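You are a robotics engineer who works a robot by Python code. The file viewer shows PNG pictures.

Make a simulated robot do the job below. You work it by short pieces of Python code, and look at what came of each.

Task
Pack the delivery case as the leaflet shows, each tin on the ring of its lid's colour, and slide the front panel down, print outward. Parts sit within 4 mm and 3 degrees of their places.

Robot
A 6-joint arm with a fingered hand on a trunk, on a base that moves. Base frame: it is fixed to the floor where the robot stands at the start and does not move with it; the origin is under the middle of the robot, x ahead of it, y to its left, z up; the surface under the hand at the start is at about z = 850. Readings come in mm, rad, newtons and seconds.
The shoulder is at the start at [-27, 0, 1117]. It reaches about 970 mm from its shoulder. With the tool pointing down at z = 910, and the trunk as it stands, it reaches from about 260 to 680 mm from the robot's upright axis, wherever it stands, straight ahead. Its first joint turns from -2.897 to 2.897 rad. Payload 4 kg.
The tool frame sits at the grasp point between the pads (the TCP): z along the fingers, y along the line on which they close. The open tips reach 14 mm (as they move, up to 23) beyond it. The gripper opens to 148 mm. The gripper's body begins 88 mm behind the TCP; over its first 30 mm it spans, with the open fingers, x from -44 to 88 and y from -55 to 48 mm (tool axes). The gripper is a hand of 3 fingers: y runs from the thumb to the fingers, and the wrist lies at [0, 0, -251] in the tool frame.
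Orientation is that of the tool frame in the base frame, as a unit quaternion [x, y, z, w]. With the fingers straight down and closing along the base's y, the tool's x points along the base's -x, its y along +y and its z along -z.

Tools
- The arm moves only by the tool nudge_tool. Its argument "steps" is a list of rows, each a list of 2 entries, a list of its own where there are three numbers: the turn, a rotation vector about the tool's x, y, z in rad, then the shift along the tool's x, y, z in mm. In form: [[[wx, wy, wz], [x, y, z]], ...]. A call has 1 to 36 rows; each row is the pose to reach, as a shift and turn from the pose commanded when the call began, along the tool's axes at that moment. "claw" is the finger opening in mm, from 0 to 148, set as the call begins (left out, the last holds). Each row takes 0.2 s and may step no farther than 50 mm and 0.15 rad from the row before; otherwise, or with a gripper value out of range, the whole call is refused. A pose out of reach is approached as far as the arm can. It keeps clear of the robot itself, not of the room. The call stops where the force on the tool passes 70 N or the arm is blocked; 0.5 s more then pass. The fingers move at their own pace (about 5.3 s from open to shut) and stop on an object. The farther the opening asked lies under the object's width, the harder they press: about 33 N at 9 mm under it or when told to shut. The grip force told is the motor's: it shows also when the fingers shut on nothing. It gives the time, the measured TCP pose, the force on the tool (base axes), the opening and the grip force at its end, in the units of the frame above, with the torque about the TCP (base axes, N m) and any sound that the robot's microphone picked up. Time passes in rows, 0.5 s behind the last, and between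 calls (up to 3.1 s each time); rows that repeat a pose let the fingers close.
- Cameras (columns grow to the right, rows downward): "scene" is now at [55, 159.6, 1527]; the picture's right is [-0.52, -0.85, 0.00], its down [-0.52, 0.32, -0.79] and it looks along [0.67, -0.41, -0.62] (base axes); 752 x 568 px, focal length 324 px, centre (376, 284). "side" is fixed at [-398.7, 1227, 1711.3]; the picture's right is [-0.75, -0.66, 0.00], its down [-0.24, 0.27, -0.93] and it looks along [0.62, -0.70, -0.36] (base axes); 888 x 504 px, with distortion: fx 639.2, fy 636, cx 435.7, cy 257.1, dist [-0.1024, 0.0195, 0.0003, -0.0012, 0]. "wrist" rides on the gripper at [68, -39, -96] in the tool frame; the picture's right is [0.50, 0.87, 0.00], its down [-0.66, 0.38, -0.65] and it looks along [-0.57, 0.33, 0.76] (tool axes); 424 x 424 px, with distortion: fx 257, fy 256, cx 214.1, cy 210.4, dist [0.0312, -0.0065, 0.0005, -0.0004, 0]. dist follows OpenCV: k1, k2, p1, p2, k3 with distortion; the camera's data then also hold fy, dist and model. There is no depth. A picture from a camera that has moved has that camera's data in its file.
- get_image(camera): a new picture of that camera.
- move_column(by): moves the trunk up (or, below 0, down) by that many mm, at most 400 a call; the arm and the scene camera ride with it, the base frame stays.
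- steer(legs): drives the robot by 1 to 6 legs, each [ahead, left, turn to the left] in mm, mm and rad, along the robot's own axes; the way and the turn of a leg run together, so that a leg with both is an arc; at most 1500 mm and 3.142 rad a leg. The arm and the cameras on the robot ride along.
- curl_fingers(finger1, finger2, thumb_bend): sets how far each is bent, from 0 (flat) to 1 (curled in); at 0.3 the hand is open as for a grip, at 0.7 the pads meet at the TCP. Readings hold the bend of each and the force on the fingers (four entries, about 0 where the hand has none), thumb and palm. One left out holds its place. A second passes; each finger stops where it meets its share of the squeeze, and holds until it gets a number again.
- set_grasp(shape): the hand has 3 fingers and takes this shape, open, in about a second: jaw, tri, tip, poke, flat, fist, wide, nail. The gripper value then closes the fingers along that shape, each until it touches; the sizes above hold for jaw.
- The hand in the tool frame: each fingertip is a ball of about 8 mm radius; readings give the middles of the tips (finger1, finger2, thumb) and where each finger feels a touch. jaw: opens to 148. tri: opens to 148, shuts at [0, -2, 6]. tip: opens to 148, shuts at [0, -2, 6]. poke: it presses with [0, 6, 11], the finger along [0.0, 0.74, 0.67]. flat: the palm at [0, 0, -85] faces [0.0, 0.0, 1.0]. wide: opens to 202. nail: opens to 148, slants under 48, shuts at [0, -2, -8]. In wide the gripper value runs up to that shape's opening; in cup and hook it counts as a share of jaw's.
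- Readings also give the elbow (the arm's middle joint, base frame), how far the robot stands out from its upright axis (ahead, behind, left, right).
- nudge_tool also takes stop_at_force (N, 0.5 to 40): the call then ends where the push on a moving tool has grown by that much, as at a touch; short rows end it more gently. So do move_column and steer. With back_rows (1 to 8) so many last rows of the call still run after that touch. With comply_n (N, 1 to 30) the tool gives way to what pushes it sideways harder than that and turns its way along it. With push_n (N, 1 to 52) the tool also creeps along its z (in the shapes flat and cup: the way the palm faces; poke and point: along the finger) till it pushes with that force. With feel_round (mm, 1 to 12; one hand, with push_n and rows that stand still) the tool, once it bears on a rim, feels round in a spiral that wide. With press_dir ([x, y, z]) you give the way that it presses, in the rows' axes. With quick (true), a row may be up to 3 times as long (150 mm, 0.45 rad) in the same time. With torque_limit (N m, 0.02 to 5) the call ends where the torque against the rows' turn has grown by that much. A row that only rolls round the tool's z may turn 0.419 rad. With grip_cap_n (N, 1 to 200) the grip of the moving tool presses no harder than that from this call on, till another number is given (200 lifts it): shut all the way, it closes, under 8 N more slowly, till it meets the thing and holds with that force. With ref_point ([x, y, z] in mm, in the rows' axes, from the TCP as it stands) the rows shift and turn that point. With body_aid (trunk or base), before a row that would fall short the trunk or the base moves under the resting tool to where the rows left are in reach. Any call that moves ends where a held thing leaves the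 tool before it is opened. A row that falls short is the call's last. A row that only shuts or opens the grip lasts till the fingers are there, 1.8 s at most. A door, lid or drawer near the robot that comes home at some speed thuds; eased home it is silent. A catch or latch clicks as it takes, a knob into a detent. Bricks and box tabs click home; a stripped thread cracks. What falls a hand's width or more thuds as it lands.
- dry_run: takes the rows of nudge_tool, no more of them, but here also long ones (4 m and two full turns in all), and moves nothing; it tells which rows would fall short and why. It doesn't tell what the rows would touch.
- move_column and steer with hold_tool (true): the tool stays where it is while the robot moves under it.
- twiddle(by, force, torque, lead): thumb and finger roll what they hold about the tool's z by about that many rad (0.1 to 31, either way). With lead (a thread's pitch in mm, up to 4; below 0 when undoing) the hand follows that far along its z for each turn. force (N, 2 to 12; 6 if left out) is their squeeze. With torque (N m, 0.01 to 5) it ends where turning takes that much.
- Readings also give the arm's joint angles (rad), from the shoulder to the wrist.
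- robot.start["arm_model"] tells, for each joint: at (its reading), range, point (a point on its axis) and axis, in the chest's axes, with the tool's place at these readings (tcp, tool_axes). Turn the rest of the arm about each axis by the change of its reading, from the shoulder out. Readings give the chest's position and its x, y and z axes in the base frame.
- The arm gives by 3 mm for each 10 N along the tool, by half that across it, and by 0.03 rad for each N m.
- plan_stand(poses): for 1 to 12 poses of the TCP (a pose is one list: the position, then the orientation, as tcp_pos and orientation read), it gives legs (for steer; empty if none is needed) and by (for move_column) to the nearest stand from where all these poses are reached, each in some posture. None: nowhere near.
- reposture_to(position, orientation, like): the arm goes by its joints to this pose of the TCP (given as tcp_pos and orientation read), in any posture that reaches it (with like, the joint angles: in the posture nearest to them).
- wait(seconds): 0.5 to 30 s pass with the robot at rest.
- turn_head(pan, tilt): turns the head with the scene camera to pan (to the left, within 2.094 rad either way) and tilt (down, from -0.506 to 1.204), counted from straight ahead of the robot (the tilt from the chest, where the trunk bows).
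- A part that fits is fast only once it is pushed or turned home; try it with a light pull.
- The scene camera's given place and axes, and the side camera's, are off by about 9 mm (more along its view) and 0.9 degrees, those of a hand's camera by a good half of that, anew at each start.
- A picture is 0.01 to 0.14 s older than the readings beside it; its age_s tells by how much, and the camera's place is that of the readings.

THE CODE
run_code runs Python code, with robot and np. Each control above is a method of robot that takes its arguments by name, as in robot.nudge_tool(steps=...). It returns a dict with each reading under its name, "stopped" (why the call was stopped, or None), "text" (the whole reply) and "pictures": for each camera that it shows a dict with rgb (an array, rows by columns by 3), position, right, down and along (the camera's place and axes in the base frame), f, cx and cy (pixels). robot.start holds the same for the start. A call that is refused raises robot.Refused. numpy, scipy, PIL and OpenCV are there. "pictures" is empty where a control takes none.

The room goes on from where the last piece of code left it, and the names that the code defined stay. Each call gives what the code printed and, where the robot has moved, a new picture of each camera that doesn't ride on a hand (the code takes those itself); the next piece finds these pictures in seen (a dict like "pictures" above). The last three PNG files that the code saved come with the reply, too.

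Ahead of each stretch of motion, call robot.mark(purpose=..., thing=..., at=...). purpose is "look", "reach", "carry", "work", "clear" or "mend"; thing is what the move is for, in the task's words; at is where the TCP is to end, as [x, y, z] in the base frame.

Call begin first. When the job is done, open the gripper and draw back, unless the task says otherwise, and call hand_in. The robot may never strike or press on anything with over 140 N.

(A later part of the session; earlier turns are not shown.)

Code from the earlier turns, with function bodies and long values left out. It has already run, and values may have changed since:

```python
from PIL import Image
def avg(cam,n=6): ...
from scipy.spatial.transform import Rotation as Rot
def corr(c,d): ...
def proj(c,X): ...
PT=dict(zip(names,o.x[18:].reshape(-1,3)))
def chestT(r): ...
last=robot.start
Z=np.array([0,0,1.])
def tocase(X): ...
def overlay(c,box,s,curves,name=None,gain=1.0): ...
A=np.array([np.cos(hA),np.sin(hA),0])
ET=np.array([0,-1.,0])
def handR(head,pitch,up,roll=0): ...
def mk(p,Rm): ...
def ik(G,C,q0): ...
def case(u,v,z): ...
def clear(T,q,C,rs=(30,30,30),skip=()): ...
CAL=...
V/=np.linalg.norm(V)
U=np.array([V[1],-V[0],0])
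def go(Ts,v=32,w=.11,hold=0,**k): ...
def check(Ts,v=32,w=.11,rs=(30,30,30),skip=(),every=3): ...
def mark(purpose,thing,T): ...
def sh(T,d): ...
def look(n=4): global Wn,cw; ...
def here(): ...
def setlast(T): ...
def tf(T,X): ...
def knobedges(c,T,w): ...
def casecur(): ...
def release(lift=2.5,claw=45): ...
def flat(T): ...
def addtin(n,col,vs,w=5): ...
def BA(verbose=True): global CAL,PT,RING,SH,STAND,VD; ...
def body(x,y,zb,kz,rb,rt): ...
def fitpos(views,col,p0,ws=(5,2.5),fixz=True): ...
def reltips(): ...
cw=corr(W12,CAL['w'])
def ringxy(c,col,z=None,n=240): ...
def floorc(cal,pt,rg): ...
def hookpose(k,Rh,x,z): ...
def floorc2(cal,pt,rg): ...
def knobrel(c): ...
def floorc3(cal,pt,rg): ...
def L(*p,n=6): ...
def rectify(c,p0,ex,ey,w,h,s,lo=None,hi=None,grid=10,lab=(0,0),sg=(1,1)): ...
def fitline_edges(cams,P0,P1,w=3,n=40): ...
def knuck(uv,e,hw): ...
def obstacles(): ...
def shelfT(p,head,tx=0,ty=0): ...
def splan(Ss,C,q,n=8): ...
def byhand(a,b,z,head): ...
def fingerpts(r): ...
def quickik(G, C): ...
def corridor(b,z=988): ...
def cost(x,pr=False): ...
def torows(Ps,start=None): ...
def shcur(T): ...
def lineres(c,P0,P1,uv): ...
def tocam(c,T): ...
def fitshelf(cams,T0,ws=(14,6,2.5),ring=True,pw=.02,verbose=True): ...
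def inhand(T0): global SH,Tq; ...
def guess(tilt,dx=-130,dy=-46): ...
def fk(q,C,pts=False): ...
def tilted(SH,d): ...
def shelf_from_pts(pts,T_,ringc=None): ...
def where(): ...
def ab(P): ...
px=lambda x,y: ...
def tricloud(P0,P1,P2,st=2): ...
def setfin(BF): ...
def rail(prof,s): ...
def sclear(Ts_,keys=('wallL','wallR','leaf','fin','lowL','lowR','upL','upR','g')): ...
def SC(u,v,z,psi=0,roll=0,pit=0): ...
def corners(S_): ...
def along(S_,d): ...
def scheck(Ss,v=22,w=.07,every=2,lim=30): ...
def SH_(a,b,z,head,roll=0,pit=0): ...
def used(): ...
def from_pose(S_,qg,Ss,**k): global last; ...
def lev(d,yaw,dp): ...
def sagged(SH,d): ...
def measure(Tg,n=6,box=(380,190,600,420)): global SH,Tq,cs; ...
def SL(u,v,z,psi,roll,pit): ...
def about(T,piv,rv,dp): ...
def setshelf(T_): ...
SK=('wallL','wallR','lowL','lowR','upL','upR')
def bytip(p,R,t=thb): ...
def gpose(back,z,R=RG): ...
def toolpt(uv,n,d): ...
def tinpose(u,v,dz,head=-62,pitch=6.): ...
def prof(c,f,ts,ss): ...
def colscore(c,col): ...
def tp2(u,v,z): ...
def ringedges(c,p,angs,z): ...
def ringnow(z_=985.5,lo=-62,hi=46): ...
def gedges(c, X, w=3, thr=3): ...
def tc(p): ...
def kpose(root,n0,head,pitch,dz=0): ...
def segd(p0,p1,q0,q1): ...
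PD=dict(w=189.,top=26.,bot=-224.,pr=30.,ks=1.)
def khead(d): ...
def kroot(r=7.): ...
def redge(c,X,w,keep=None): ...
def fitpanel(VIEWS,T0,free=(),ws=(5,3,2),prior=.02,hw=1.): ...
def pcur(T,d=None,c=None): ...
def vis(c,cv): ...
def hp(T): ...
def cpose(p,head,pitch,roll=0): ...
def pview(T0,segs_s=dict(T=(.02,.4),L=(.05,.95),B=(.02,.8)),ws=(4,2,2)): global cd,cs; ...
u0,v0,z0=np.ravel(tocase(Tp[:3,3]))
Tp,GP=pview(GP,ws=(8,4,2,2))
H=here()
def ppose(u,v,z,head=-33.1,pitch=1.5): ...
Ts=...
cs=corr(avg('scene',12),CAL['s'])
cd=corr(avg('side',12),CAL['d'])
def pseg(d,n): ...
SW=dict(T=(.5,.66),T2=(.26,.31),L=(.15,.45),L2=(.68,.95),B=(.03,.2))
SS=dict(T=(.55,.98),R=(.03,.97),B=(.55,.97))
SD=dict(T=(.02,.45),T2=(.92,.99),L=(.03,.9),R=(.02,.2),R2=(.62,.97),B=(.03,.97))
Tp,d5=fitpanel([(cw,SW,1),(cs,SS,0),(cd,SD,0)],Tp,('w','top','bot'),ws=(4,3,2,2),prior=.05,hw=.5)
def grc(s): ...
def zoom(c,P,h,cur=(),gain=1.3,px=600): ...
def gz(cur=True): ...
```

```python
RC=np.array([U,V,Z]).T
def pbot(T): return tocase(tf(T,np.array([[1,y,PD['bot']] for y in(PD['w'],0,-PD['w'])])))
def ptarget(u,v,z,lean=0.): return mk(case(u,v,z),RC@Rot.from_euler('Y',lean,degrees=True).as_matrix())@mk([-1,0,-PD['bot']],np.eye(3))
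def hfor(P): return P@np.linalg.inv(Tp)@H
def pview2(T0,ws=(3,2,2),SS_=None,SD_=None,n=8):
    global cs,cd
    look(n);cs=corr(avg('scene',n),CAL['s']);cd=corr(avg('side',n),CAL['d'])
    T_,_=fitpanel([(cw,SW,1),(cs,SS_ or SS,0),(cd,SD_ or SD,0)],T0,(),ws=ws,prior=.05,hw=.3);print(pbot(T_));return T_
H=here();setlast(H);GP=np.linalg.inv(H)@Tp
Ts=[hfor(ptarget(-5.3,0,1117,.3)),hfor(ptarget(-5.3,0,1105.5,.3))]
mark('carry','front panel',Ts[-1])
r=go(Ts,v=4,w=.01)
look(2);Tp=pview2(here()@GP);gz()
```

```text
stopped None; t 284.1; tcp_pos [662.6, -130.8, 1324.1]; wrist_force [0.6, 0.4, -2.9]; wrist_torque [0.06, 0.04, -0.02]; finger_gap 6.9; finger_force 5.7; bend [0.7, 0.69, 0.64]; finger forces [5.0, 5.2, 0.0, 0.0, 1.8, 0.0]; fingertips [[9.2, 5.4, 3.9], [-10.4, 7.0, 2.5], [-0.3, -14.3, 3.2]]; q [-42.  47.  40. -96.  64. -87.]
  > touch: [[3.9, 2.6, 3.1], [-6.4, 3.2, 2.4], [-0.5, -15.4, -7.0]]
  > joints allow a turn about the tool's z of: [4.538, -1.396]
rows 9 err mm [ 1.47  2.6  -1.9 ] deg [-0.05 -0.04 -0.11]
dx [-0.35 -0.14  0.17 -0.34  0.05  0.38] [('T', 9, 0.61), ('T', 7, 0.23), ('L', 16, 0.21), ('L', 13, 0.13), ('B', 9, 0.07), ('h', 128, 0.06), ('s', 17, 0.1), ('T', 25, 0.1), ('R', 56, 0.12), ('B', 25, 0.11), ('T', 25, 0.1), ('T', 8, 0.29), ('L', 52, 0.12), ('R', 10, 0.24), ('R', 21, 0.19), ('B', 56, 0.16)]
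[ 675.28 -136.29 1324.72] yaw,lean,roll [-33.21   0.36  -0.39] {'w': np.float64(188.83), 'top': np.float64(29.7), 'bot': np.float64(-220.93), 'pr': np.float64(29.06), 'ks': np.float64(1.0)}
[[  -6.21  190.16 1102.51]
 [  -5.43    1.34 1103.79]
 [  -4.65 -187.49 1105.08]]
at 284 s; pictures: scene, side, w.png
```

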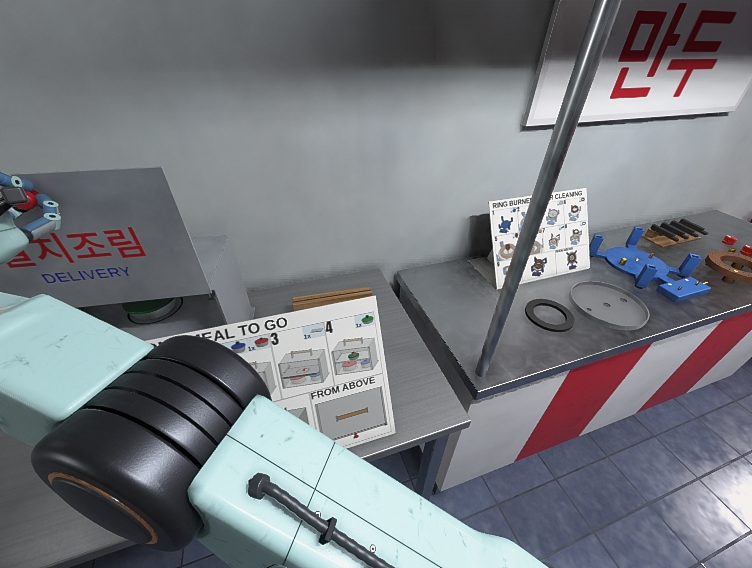

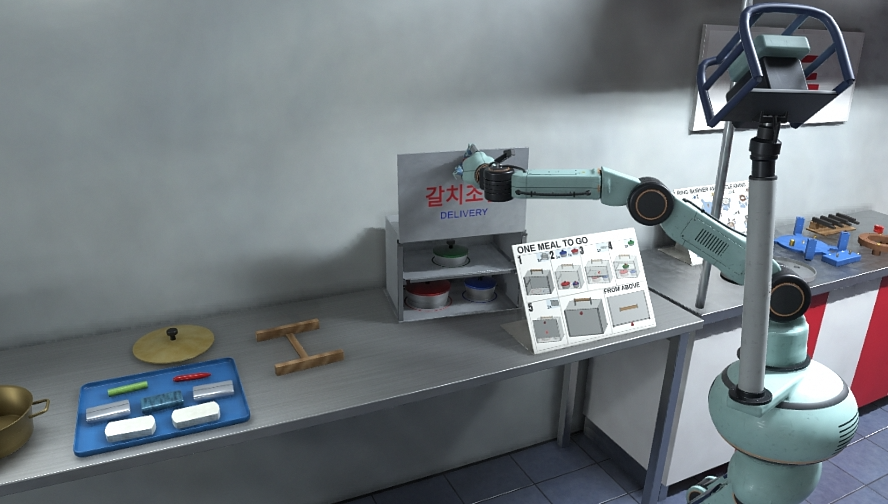

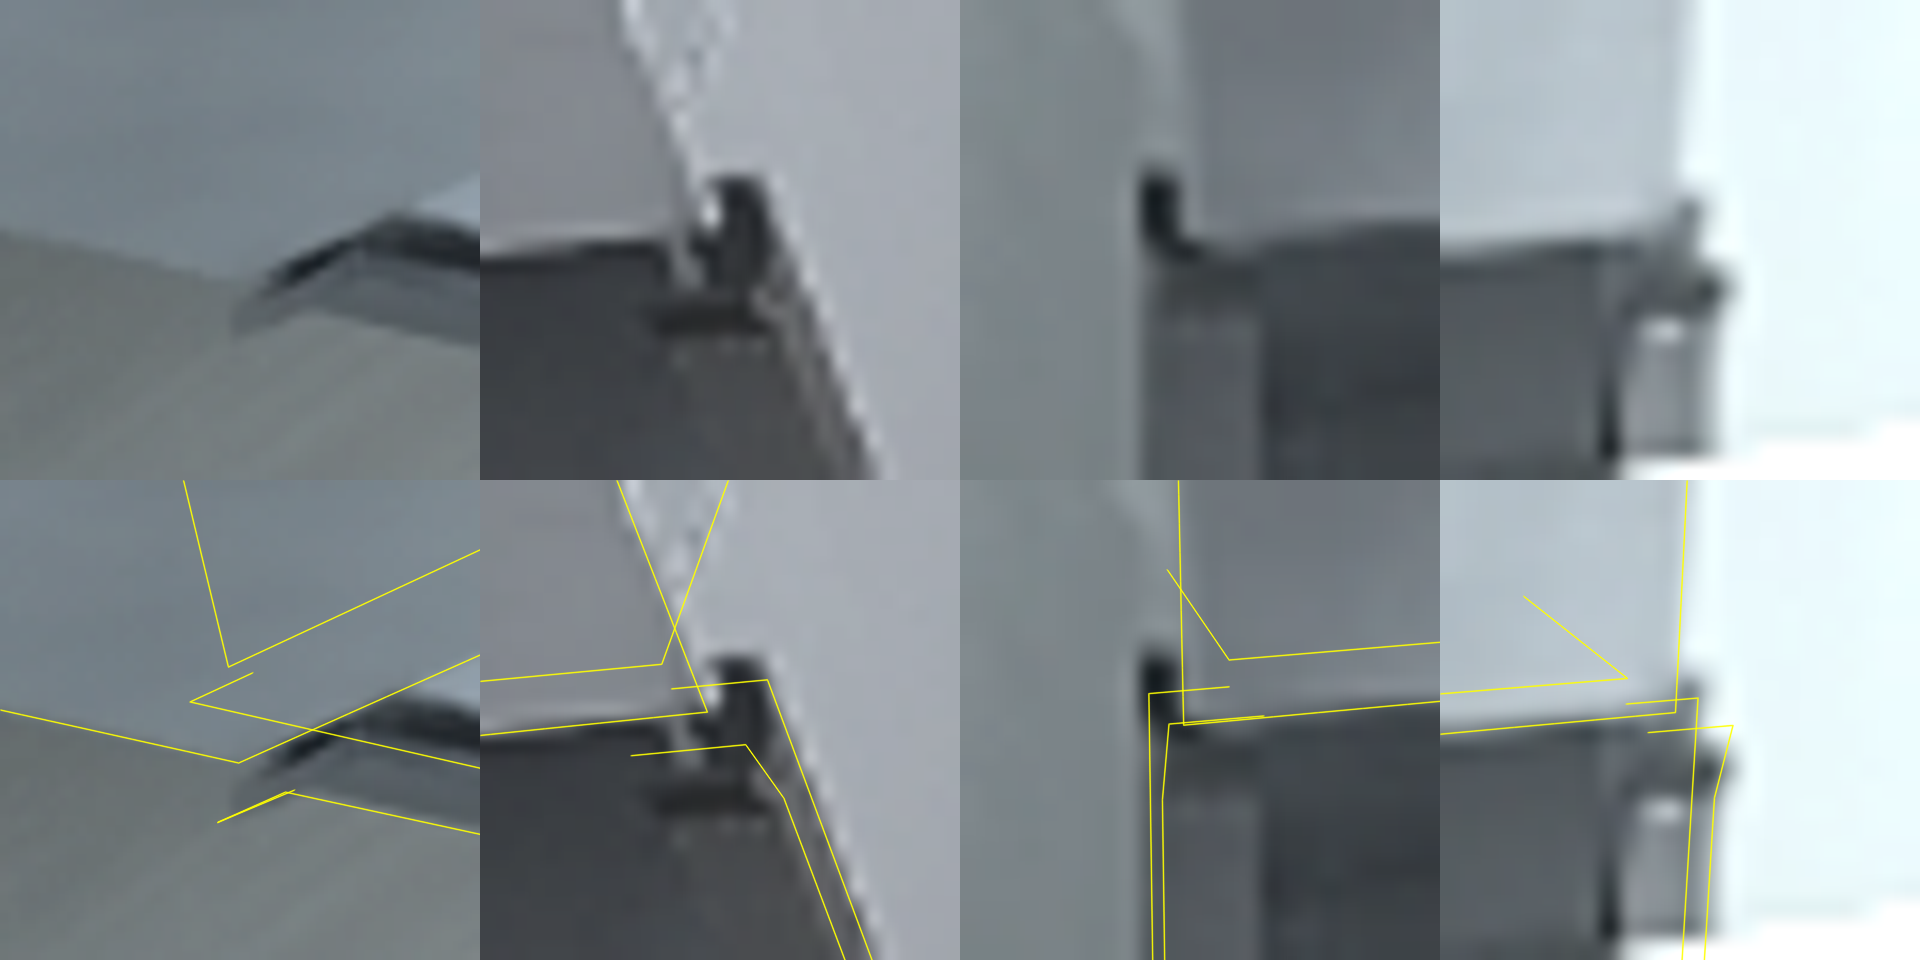

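```python
H=here();setlast(H);GP=np.linalg.inv(H)@Tp
Ts=[hfor(ptarget(-3,0,1097,.2)),hfor(ptarget(-3,0,1072,.2))]
mark('work','front panel',hfor(ptarget(-3,0,859)))
r=go(Ts,v=3.5,w=.01,stop_at_force=4)
SD=dict(T=(.02,.45),T2=(.92,.99),L=(.03,.8),R=(.02,.2),R2=(.62,.8),B=(.06,.85));SS=dict(T=(.55,.98),R=(.03,.8),B=(.7,.95))
look(2);Tp=pview2(here()@GP);gz()
```

```text
stopped None; t 286.9; tcp_pos [662.5, -134.9, 1293.2]; wrist_force [-0.2, 1.0, -2.8]; wrist_torque [0.03, 0.05, 0.0]; finger_gap 6.9; finger_force 6.3; bend [0.7, 0.69, 0.64]; finger forces [4.9, 5.3, 0.0, 0.0, 1.8, 0.0]; fingertips [[9.2, 5.4, 3.9], [-10.4, 7.0, 2.5], [-0.3, -14.3, 3.2]]; q [-41.  46.  47. -99.  65. -80.]
  > touch: [[4.4, 2.2, 2.5], [-7.0, 3.2, 3.3], [-0.8, -15.0, -6.5]]
  > joints allow a turn about the tool's z of: [4.363, -1.571]
rows 12 err mm [-0.64 -0.46  0.93] deg [0.08 0.17 0.38]
dx [ 0.18  0.1  -0.23  0.1   0.08 -0.68] [('T', 9, 0.22), ('T', 7, 0.28), ('L', 11, 0.67), ('L', 14, 0.23), ('B', 9, 0.12), ('h', 129, 0.07), ('s', 16, 0.2), ('T', 25, 0.56), ('R', 46, 0.19), ('B', 15, 0.16), ('T', 25, 0.26), ('T', 8, 0.1), ('L', 46, 0.07), ('R', 10, 0.15), ('R', 10, 0.1), ('B', 47, 0.12)]
[ 674.52 -140.2  1293.06] yaw,lean,roll [-33.8    0.46   0.07] {'w': np.float64(188.83), 'top': np.float64(29.7), 'bot': np.float64(-220.93), 'pr': np.float64(29.06), 'ks': np.float64(1.0)}
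[[  -3.13  188.24 1072.35]
 [  -4.31   -0.59 1072.13]
 [  -5.49 -189.41 1071.92]]
at 287 s; pictures: scene, side, w.png
```

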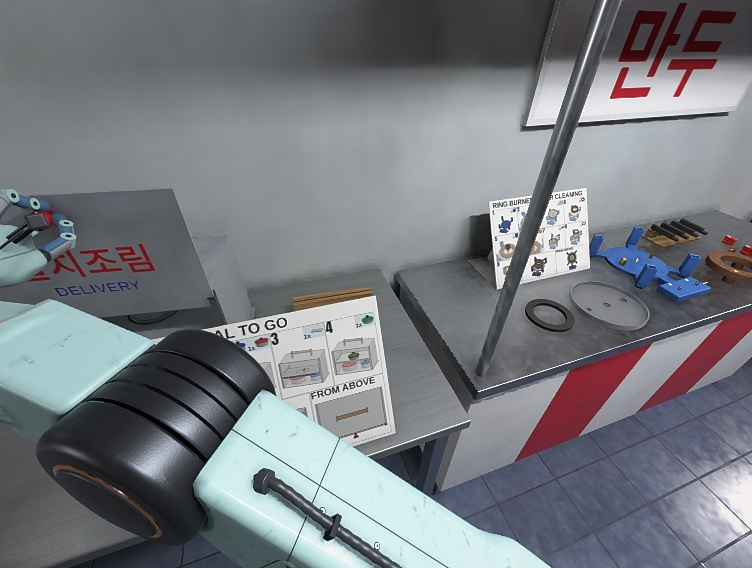

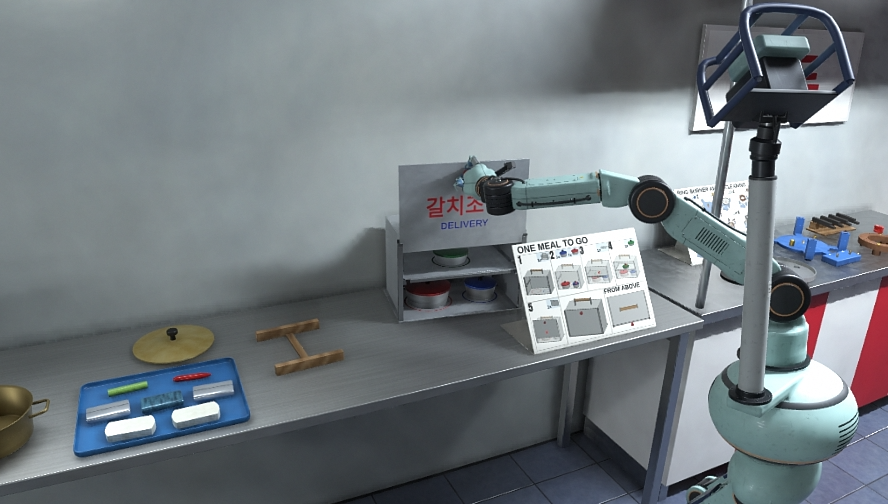

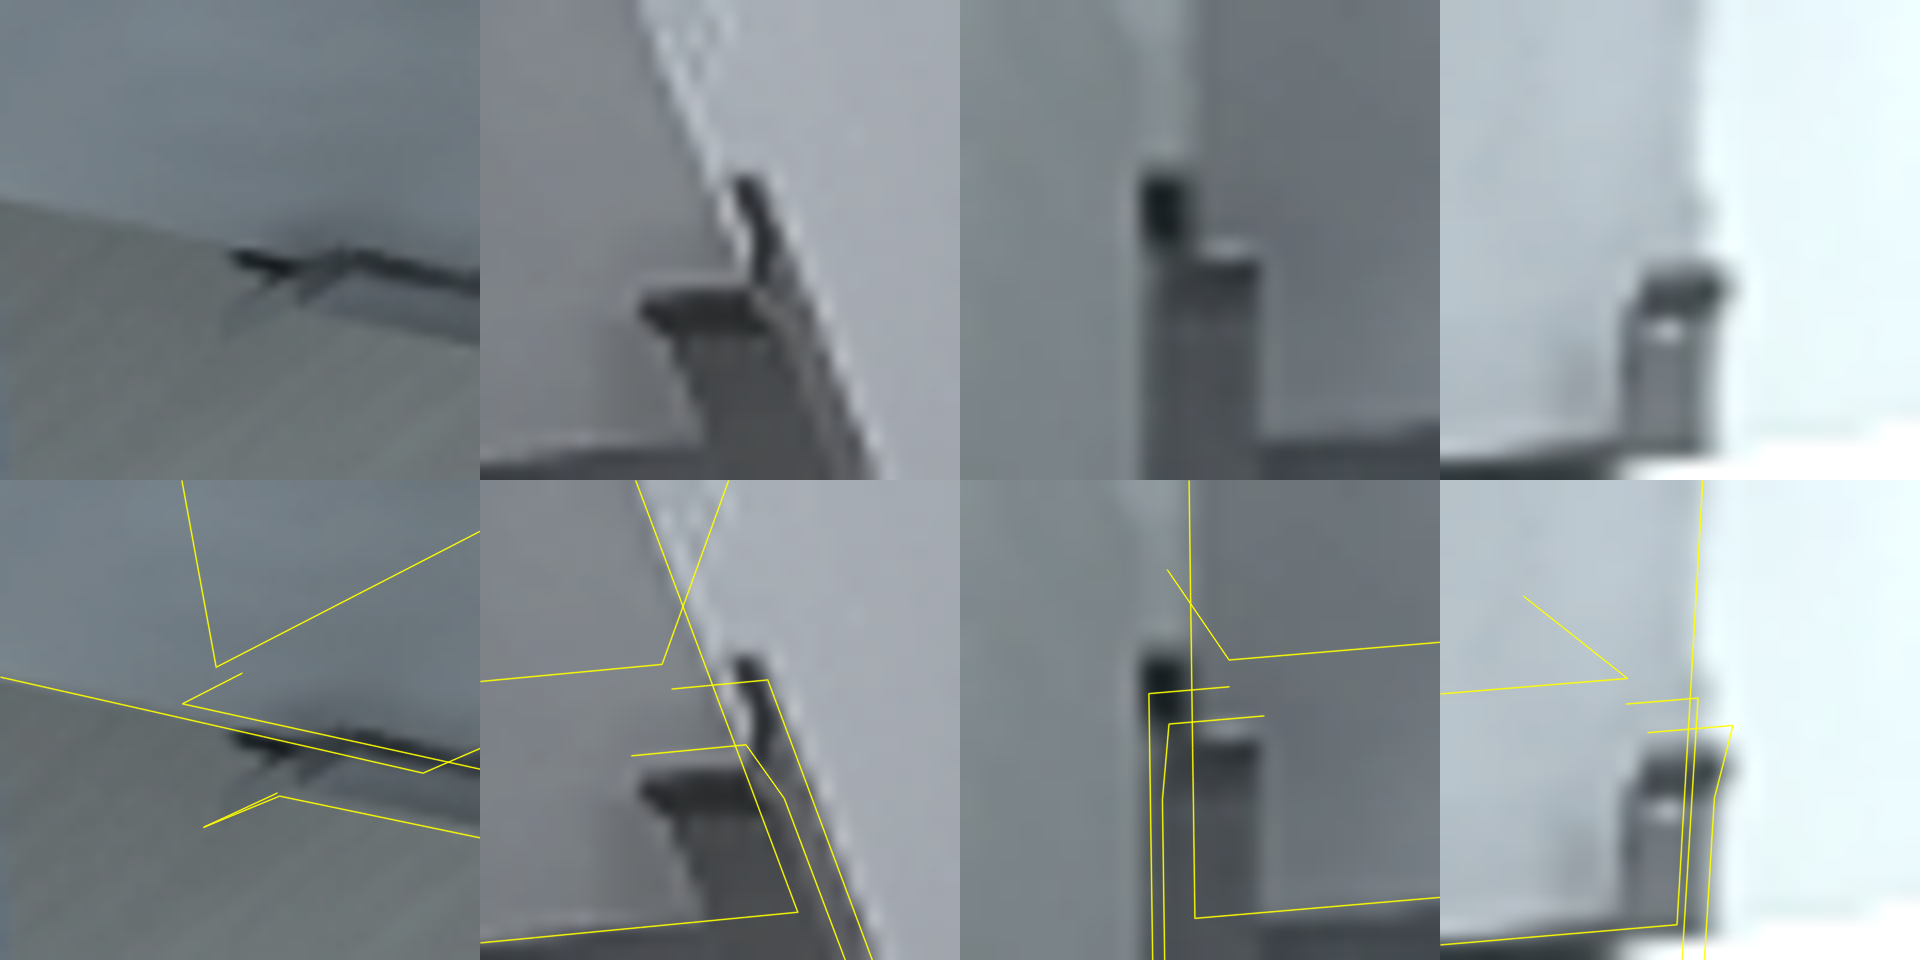

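```python
H=here();setlast(H);GP=np.linalg.inv(H)@Tp
Hf=hfor(ptarget(-3,0,859));pv=tf(Hf,np.array([[-1,0,4.]]))[0];print(hp(Hf))
edge=np.linspace(PT['lTL'],PT['lBL'],31)[:4]
for yw,pt in((0,0),(0,5),(-2,5),(-3,6)):
    Hx=about(Hf,pv,V*pt+Z*yw,np.zeros(3));q,_=ik(Hx,chestT(last),np.array(last['joint angles']))
    print(yw,pt,hp(Hx),tf(np.linalg.inv(Hx),edge).round(0).tolist(),clear(Hx,q,chestT(last),(12,12,14),SK))
cam=[tf(H,np.array([[x,y,z]])) for x,y,z in((68,-39,-96),(88,-35,-100),(76,-55,-100),(88,-35,-125))]
a_=zoom(cs,tf(H,np.array([[60,-35,-100.]]))[0]+A*25,45,cam,1.6,800);b_=zoom(cd,tf(H,np.array([[60,-35,-110.]]))[0],25,cam,1.3,800);Image.fromarray(np.hstack([a_,b_])).save('w.png')
```

```text
[-33.6    0.37   0.1 ]
0 0 [-33.6    0.37   0.1 ] [[92.0, -35.0, -116.0], [92.0, -26.0, -120.0], [93.0, -17.0, -125.0], [94.0, -9.0, -130.0]] {'case': 8, 'leaf': 3, 'r': 161, 'b': 178, 'slat': 385, 'fin': 113, 'shelf': 80, 'tab': 176}
0 5 [-33.6    5.37   0.09] [[92.0, -24.0, -118.0], [92.0, -15.0, -122.0], [93.0, -6.0, -126.0], [94.0, 3.0, -131.0]] {'case': 7, 'leaf': 10, 'r': 163, 'b': 180, 'slat': 386, 'fin': 120, 'shelf': 81, 'tab': 196}
-2 5 [-35.6    5.37   0.  ] [[96.0, -24.0, -115.0], [97.0, -15.0, -119.0], [98.0, -6.0, -123.0], [98.0, 3.0, -127.0]] {'case': 7, 'leaf': 11, 'r': 163, 'b': 180, 'slat': 385, 'fin': 122, 'shelf': 81, 'tab': 196}
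-3 6 [-36.61   6.37  -0.07] [[98.0, -22.0, -114.0], [99.0, -13.0, -117.0], [100.0, -4.0, -121.0], [101.0, 5.0, -125.0]] {'case': 7, 'leaf': 14, 'r': 163, 'b': 180, 'slat': 385, 'fin': 125, 'shelf': 81, 'tab': 197}
at 287 s; pictures: w.png
```

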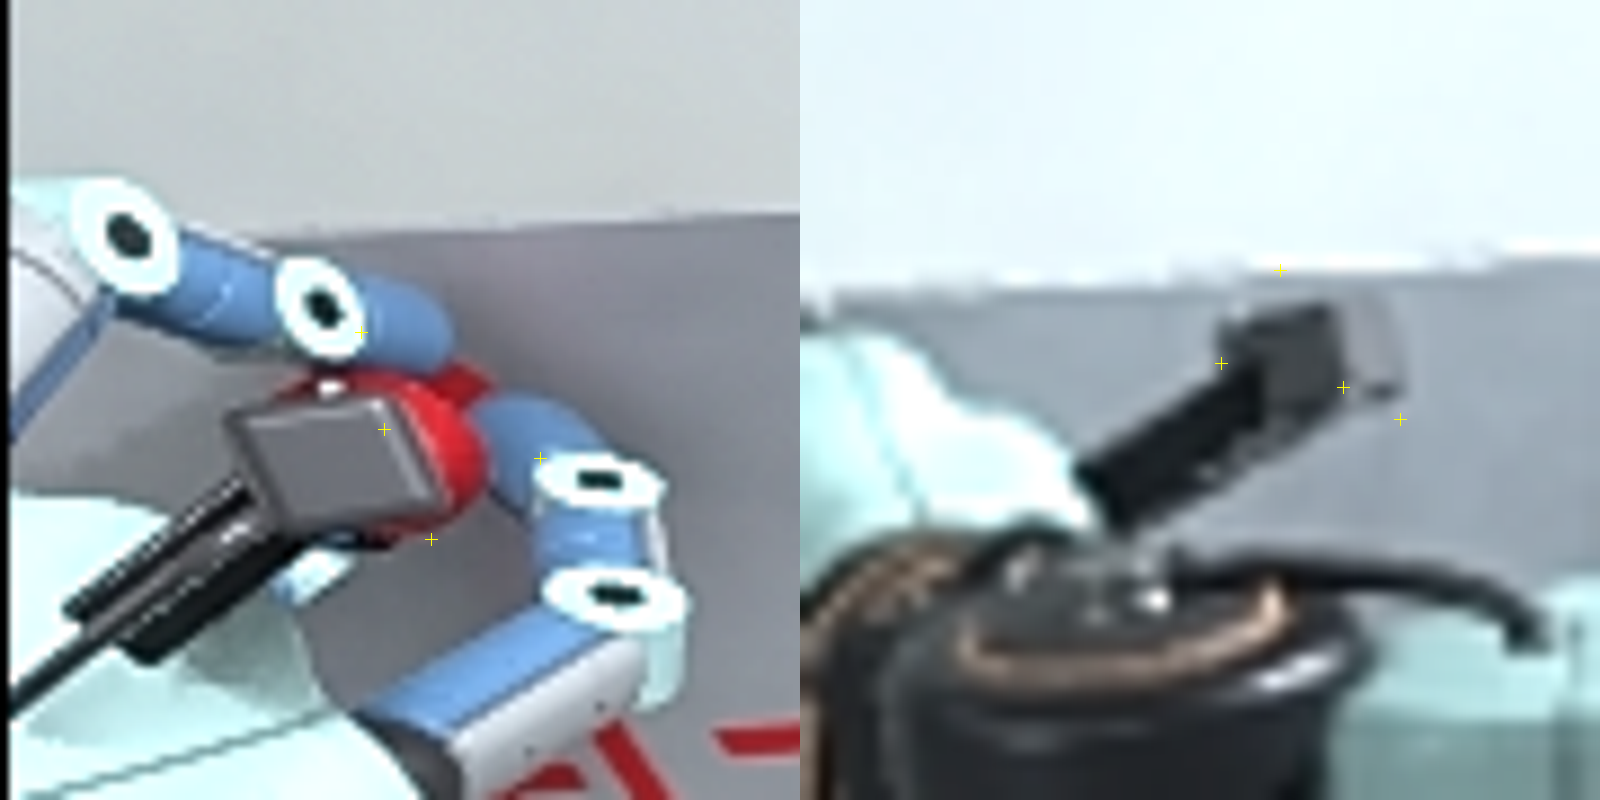

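```python
def hs(zb,f):
    Hx=hfor(ptarget(-3.3,0,zb));return about(Hx,tf(Hx,np.array([[-1,0,4.]]))[0],(V*5.5-Z*2)*f,np.zeros(3))
Ts=[hs(1010,0),hs(890,1),hs(857,1)]
mark('work','front panel',Ts[-1])
r=go(Ts,v=6.5,w=.02,stop_at_force=6)
SD=dict(T=(.03,.4),T2=(.75,.9));SS=dict(T=(.7,.95))
look(6);cs=corr(avg('scene',8),CAL['s']);cd=corr(avg('side',8),CAL['d'])
print(tocase(tf(here(),GP[:3,3][None])))
Tp=ptarget(-3.3,0,859)
overlay(cw,(0,0,424,424),3,pcur(Tp,None,cw),'w.png',1.1);overlay(cd,(370,190,570,340),7,pcur(Tp,None,cd),'d.png',1.2);
```

```text
stopped None; t 296.2; tcp_pos [662.9, -131.5, 1078.3]; wrist_force [-0.1, -1.0, -1.0]; wrist_torque [-0.02, 0.0, 0.02]; finger_gap 6.1; finger_force 8.1; bend [0.7, 0.69, 0.63]; finger forces [4.8, 4.4, 0.1, 0.1, 6.9, 0.0]; fingertips [[9.2, 5.4, 3.9], [-10.4, 7.0, 2.5], [-0.1, -15.6, 2.0]]; q [ -40.   59.   54. -102.   67.  -61.]
  > touch: [[5.2, 3.1, -0.4], [-6.7, 3.4, 1.2], [-3.4, -12.4, 5.3]]
  > joints allow a turn about the tool's z of: [4.014, -1.92]
rows 36 err mm [0.85 2.36 0.48] deg [ 0.12 -0.31 -0.27]
[[  -4.73    0.96 1077.78]]
at 296 s; pictures: scene, side, w.png, d.png
```

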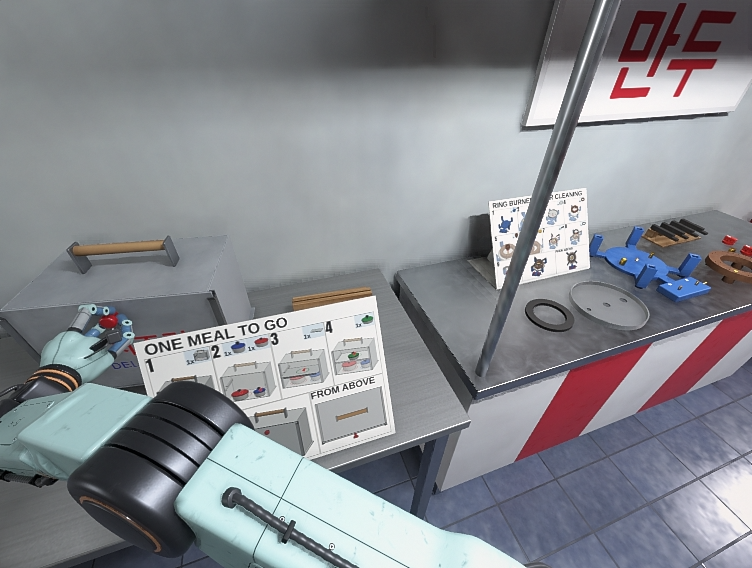

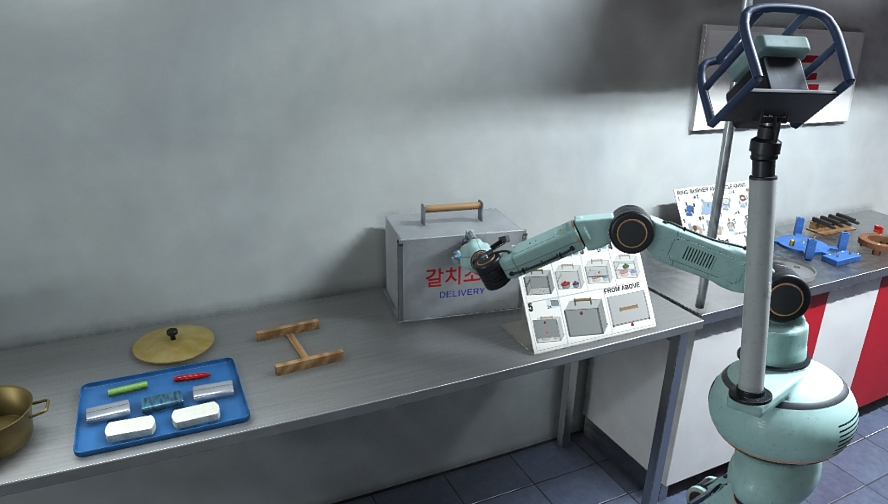

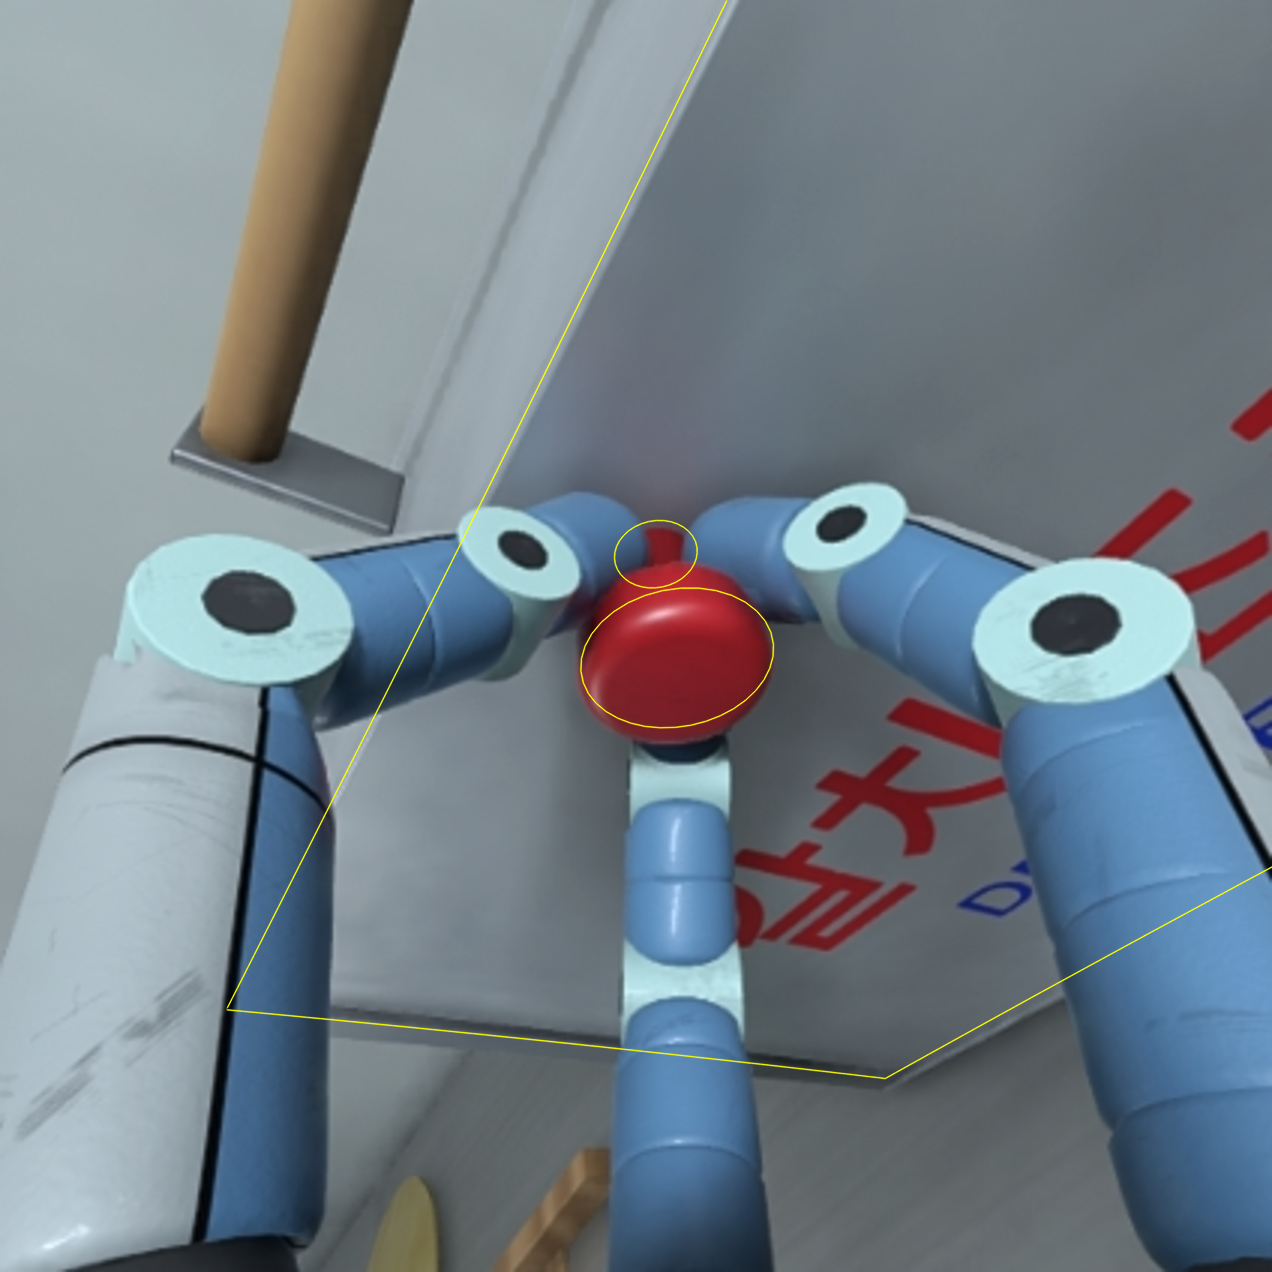

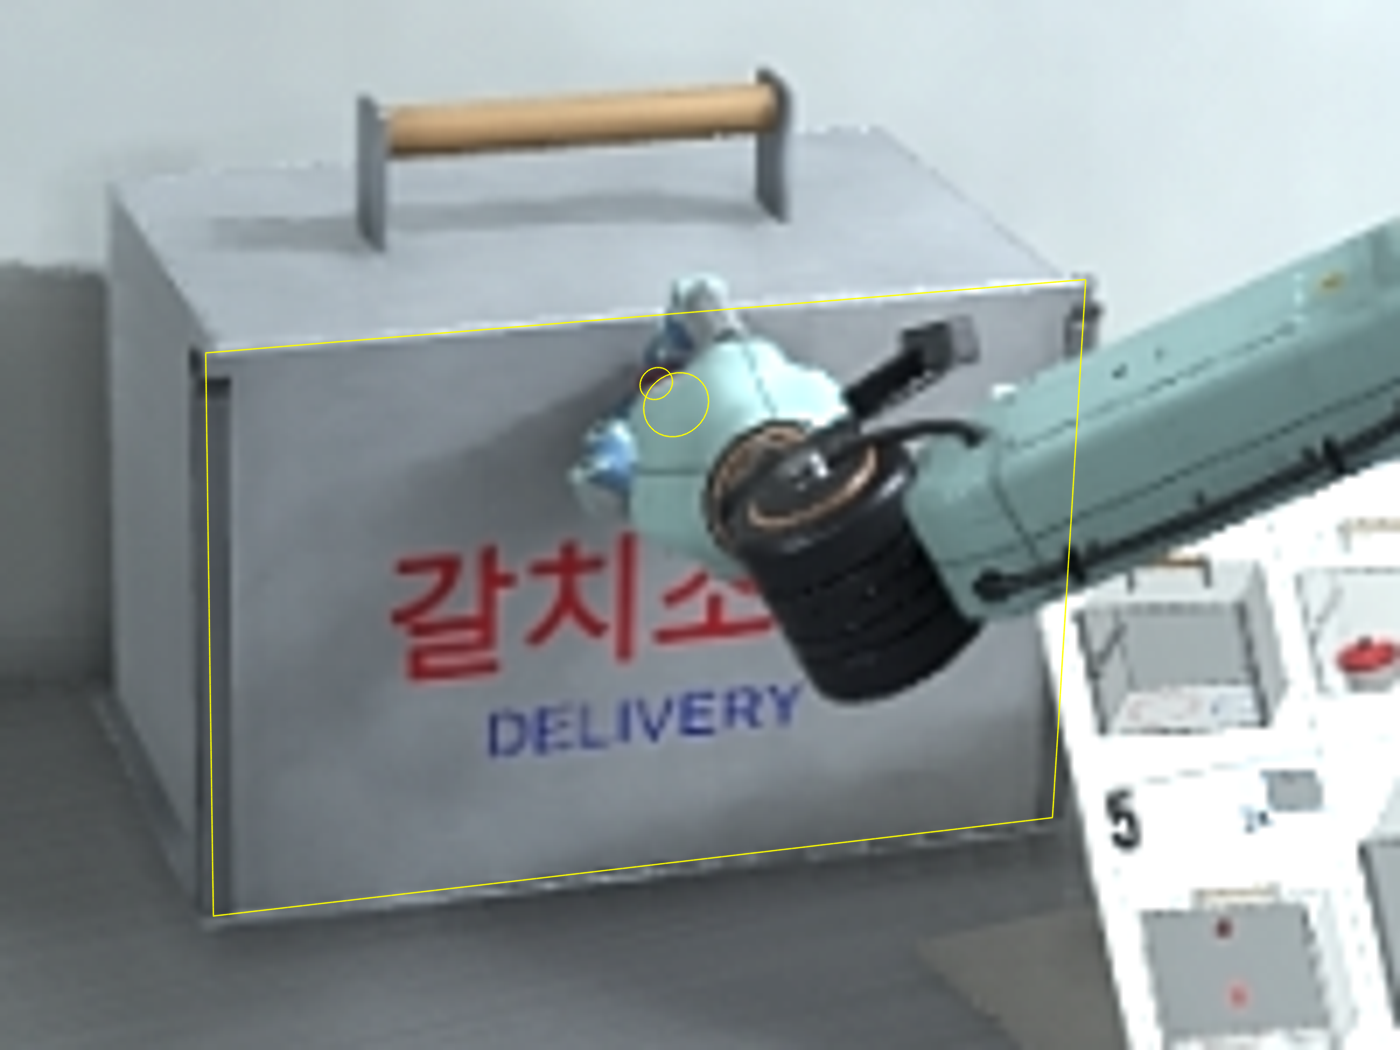

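```python
H=here();setlast(H);T1=sh(H,[0,0,-4.5]-V*1.0)
mark('work','front panel',T1)
r=go([T1],v=1.5,stop_at_force=9)
look(6);cs=corr(avg('scene',8),CAL['s'])
Tp,_=fitpanel([(cw,dict(T=(.5,.66),T2=(.26,.31)),1)],ptarget(-3.3,0,858),(),ws=(5,3,2),prior=.6);print(pbot(Tp))
overlay(cw,(0,0,424,424),3,[],'w.png',1.2);
```

```text
stopped None; t 297.6; tcp_pos [662.3, -132.2, 1077.3]; wrist_force [2.1, 2.6, 5.5]; wrist_torque [-0.1, -0.11, 0.09]; finger_gap 6.2; finger_force 12.3; bend [0.7, 0.69, 0.64]; finger forces [5.1, 4.8, 0.1, 0.1, 15.5, 0.0]; fingertips [[8.8, 4.0, 4.2], [-10.4, 7.0, 2.5], [-0.3, -15.8, 2.7]]; q [ -40.   59.   54. -103.   67.  -60.]
  > touch: [[5.1, 3.0, -1.5], [-7.0, 4.9, -1.2], [-3.6, -15.4, 5.5]]
  > joints allow a turn about the tool's z of: [4.014, -1.92]
rows 6 err mm [0.48 1.09 3.3 ] deg [-0.17 -0.17  0.14]
dx [ 0.74  1.76  0.52 -0.17  0.88 -1.03] [('T', 9, 0.15), ('T', 6, 0.51), ('h', 134, 0.2), ('s', 18, 0.48)]
[ 675.93 -138.02 1079.45] yaw,lean,roll [-34.47   0.88  -0.18] {'w': np.float64(188.83), 'top': np.float64(29.7), 'bot': np.float64(-220.93), 'pr': np.float64(29.06), 'ks': np.float64(1.0)}
[[  -2.58  189.92  857.95]
 [  -5.97    1.12  858.53]
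 [  -9.35 -187.68  859.11]]
at 298 s; pictures: scene, side, w.png
```

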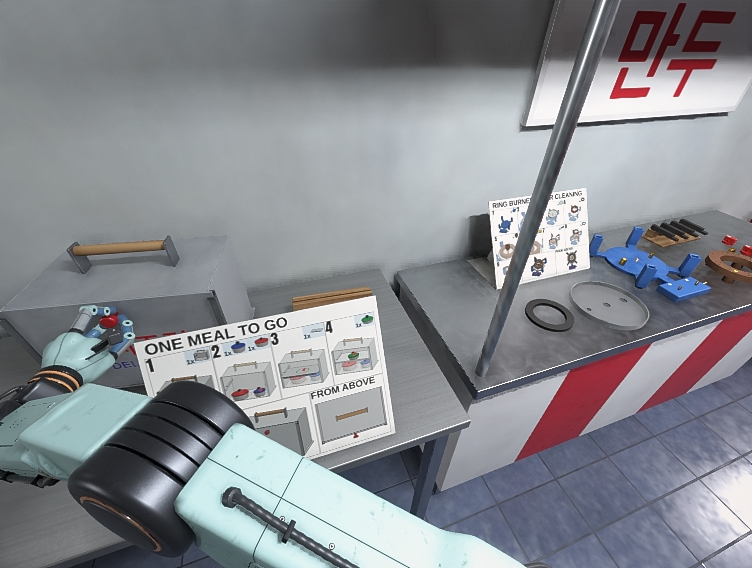

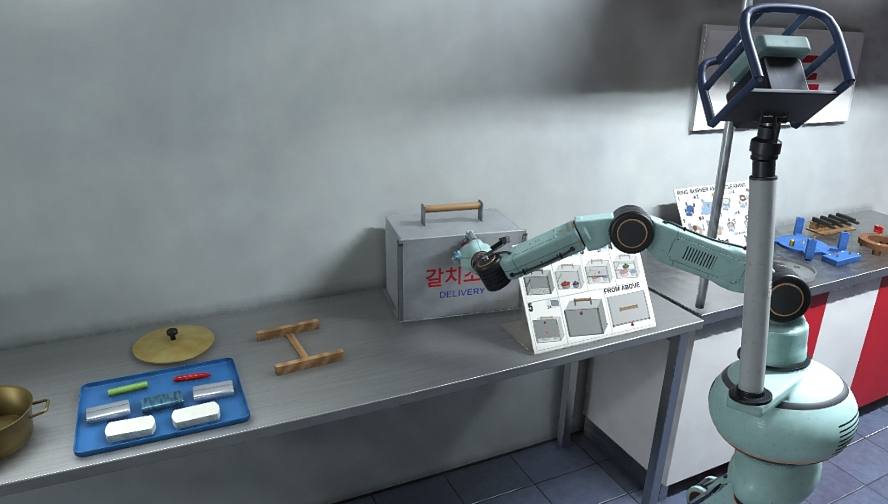

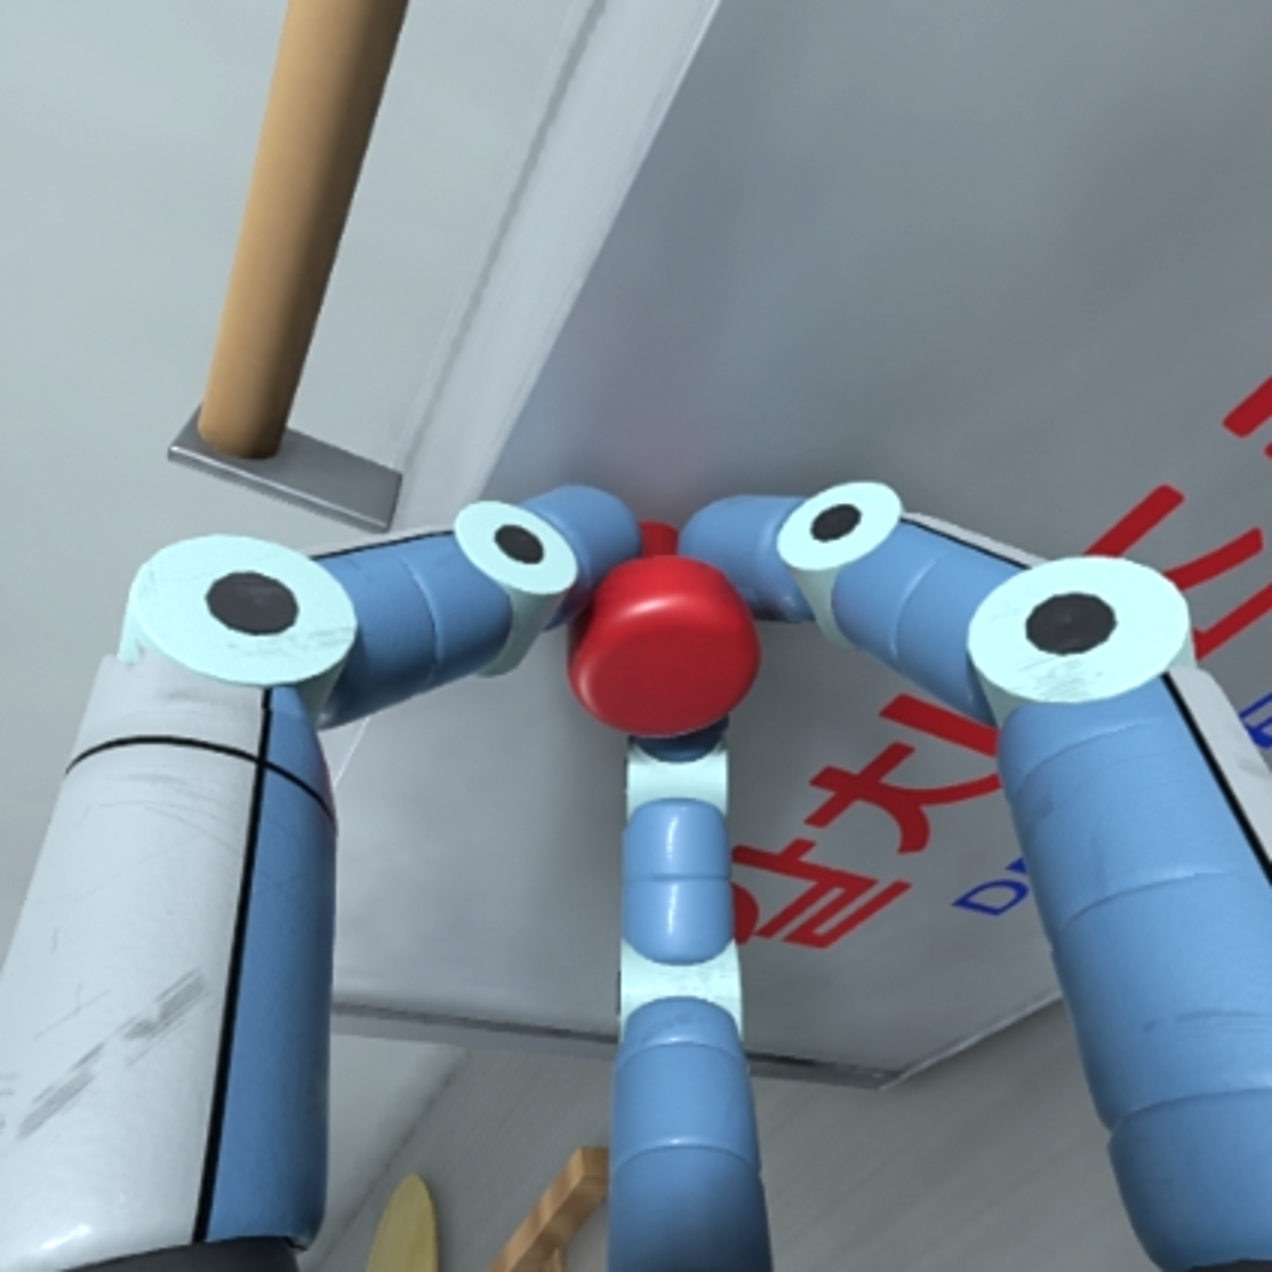

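```python
H=here();setlast(H)
Tend=sh(H,-U*140+V*40+Z*60)
mark('clear','front panel',Tend)
r=go([sh(H,Z*4+V*1-U*1)],v=5,hold=4,claw=52,grip_cap_n=200)
look(3);H=here();setlast(H)
kk=tf(np.linalg.inv(H)@Tp,np.array([[-24,0,0.]]));print(kk)
if r['finger_gap']>45 and max(r['finger forces'])<1.0:
    Ts=[sh(H,-H[:3,2]*32+V*1.5),Tend]
    check(Ts,v=20,rs=(34,34,34),skip=SK,every=2)
    r=go(Ts,v=20)
look(8);cs=corr(avg('scene',8),CAL['s']);cd=corr(avg('side',8),CAL['d'])
overlay(cw,(0,0,424,424),3,[],'w.png',1.2);overlay(cd,(370,190,680,370),5,[PT[n] for n in('cFL','cBL','cBR','lTL','lTR','lBL')],'d.png',1.2);overlay(cs,(0,200,420,450),4,[PT[n] for n in('cFL','cBL','cBR','cFR','lTL','lTR')],'s.png',1.1);
```

```text
stopped None; t 299.1; tcp_pos [662.8, -132.2, 1078.8]; wrist_force [-1.7, 0.8, 1.0]; wrist_torque [-0.07, -0.07, 0.01]; finger_gap 54.2; finger_force 5.6; bend [0.56, 0.56, 0.55]; finger forces [0.1, 0.0, 0.1, 0.0, 1.5, 0.0]; fingertips [[28.7, 16.3, 6.1], [-28.9, 17.3, 5.4], [-0.9, -37.4, 6.4]]; q [ -40.   59.   54. -102.   67.  -60.]
  > mean force: [-0.73, 0.46, 0.17]
  > touch: [-, -, [-0.2, -32.2, 11.9]]
  > joints allow a turn about the tool's z of: [4.014, -1.92]
rows 5 err mm [ 0.83 -1.46 -2.69] deg [ 0.33  0.28 -0.1 ]
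[[ -2.81  -0.3  -10.11]]
at 299 s; pictures: scene, side, w.png, d.png, s.png
```

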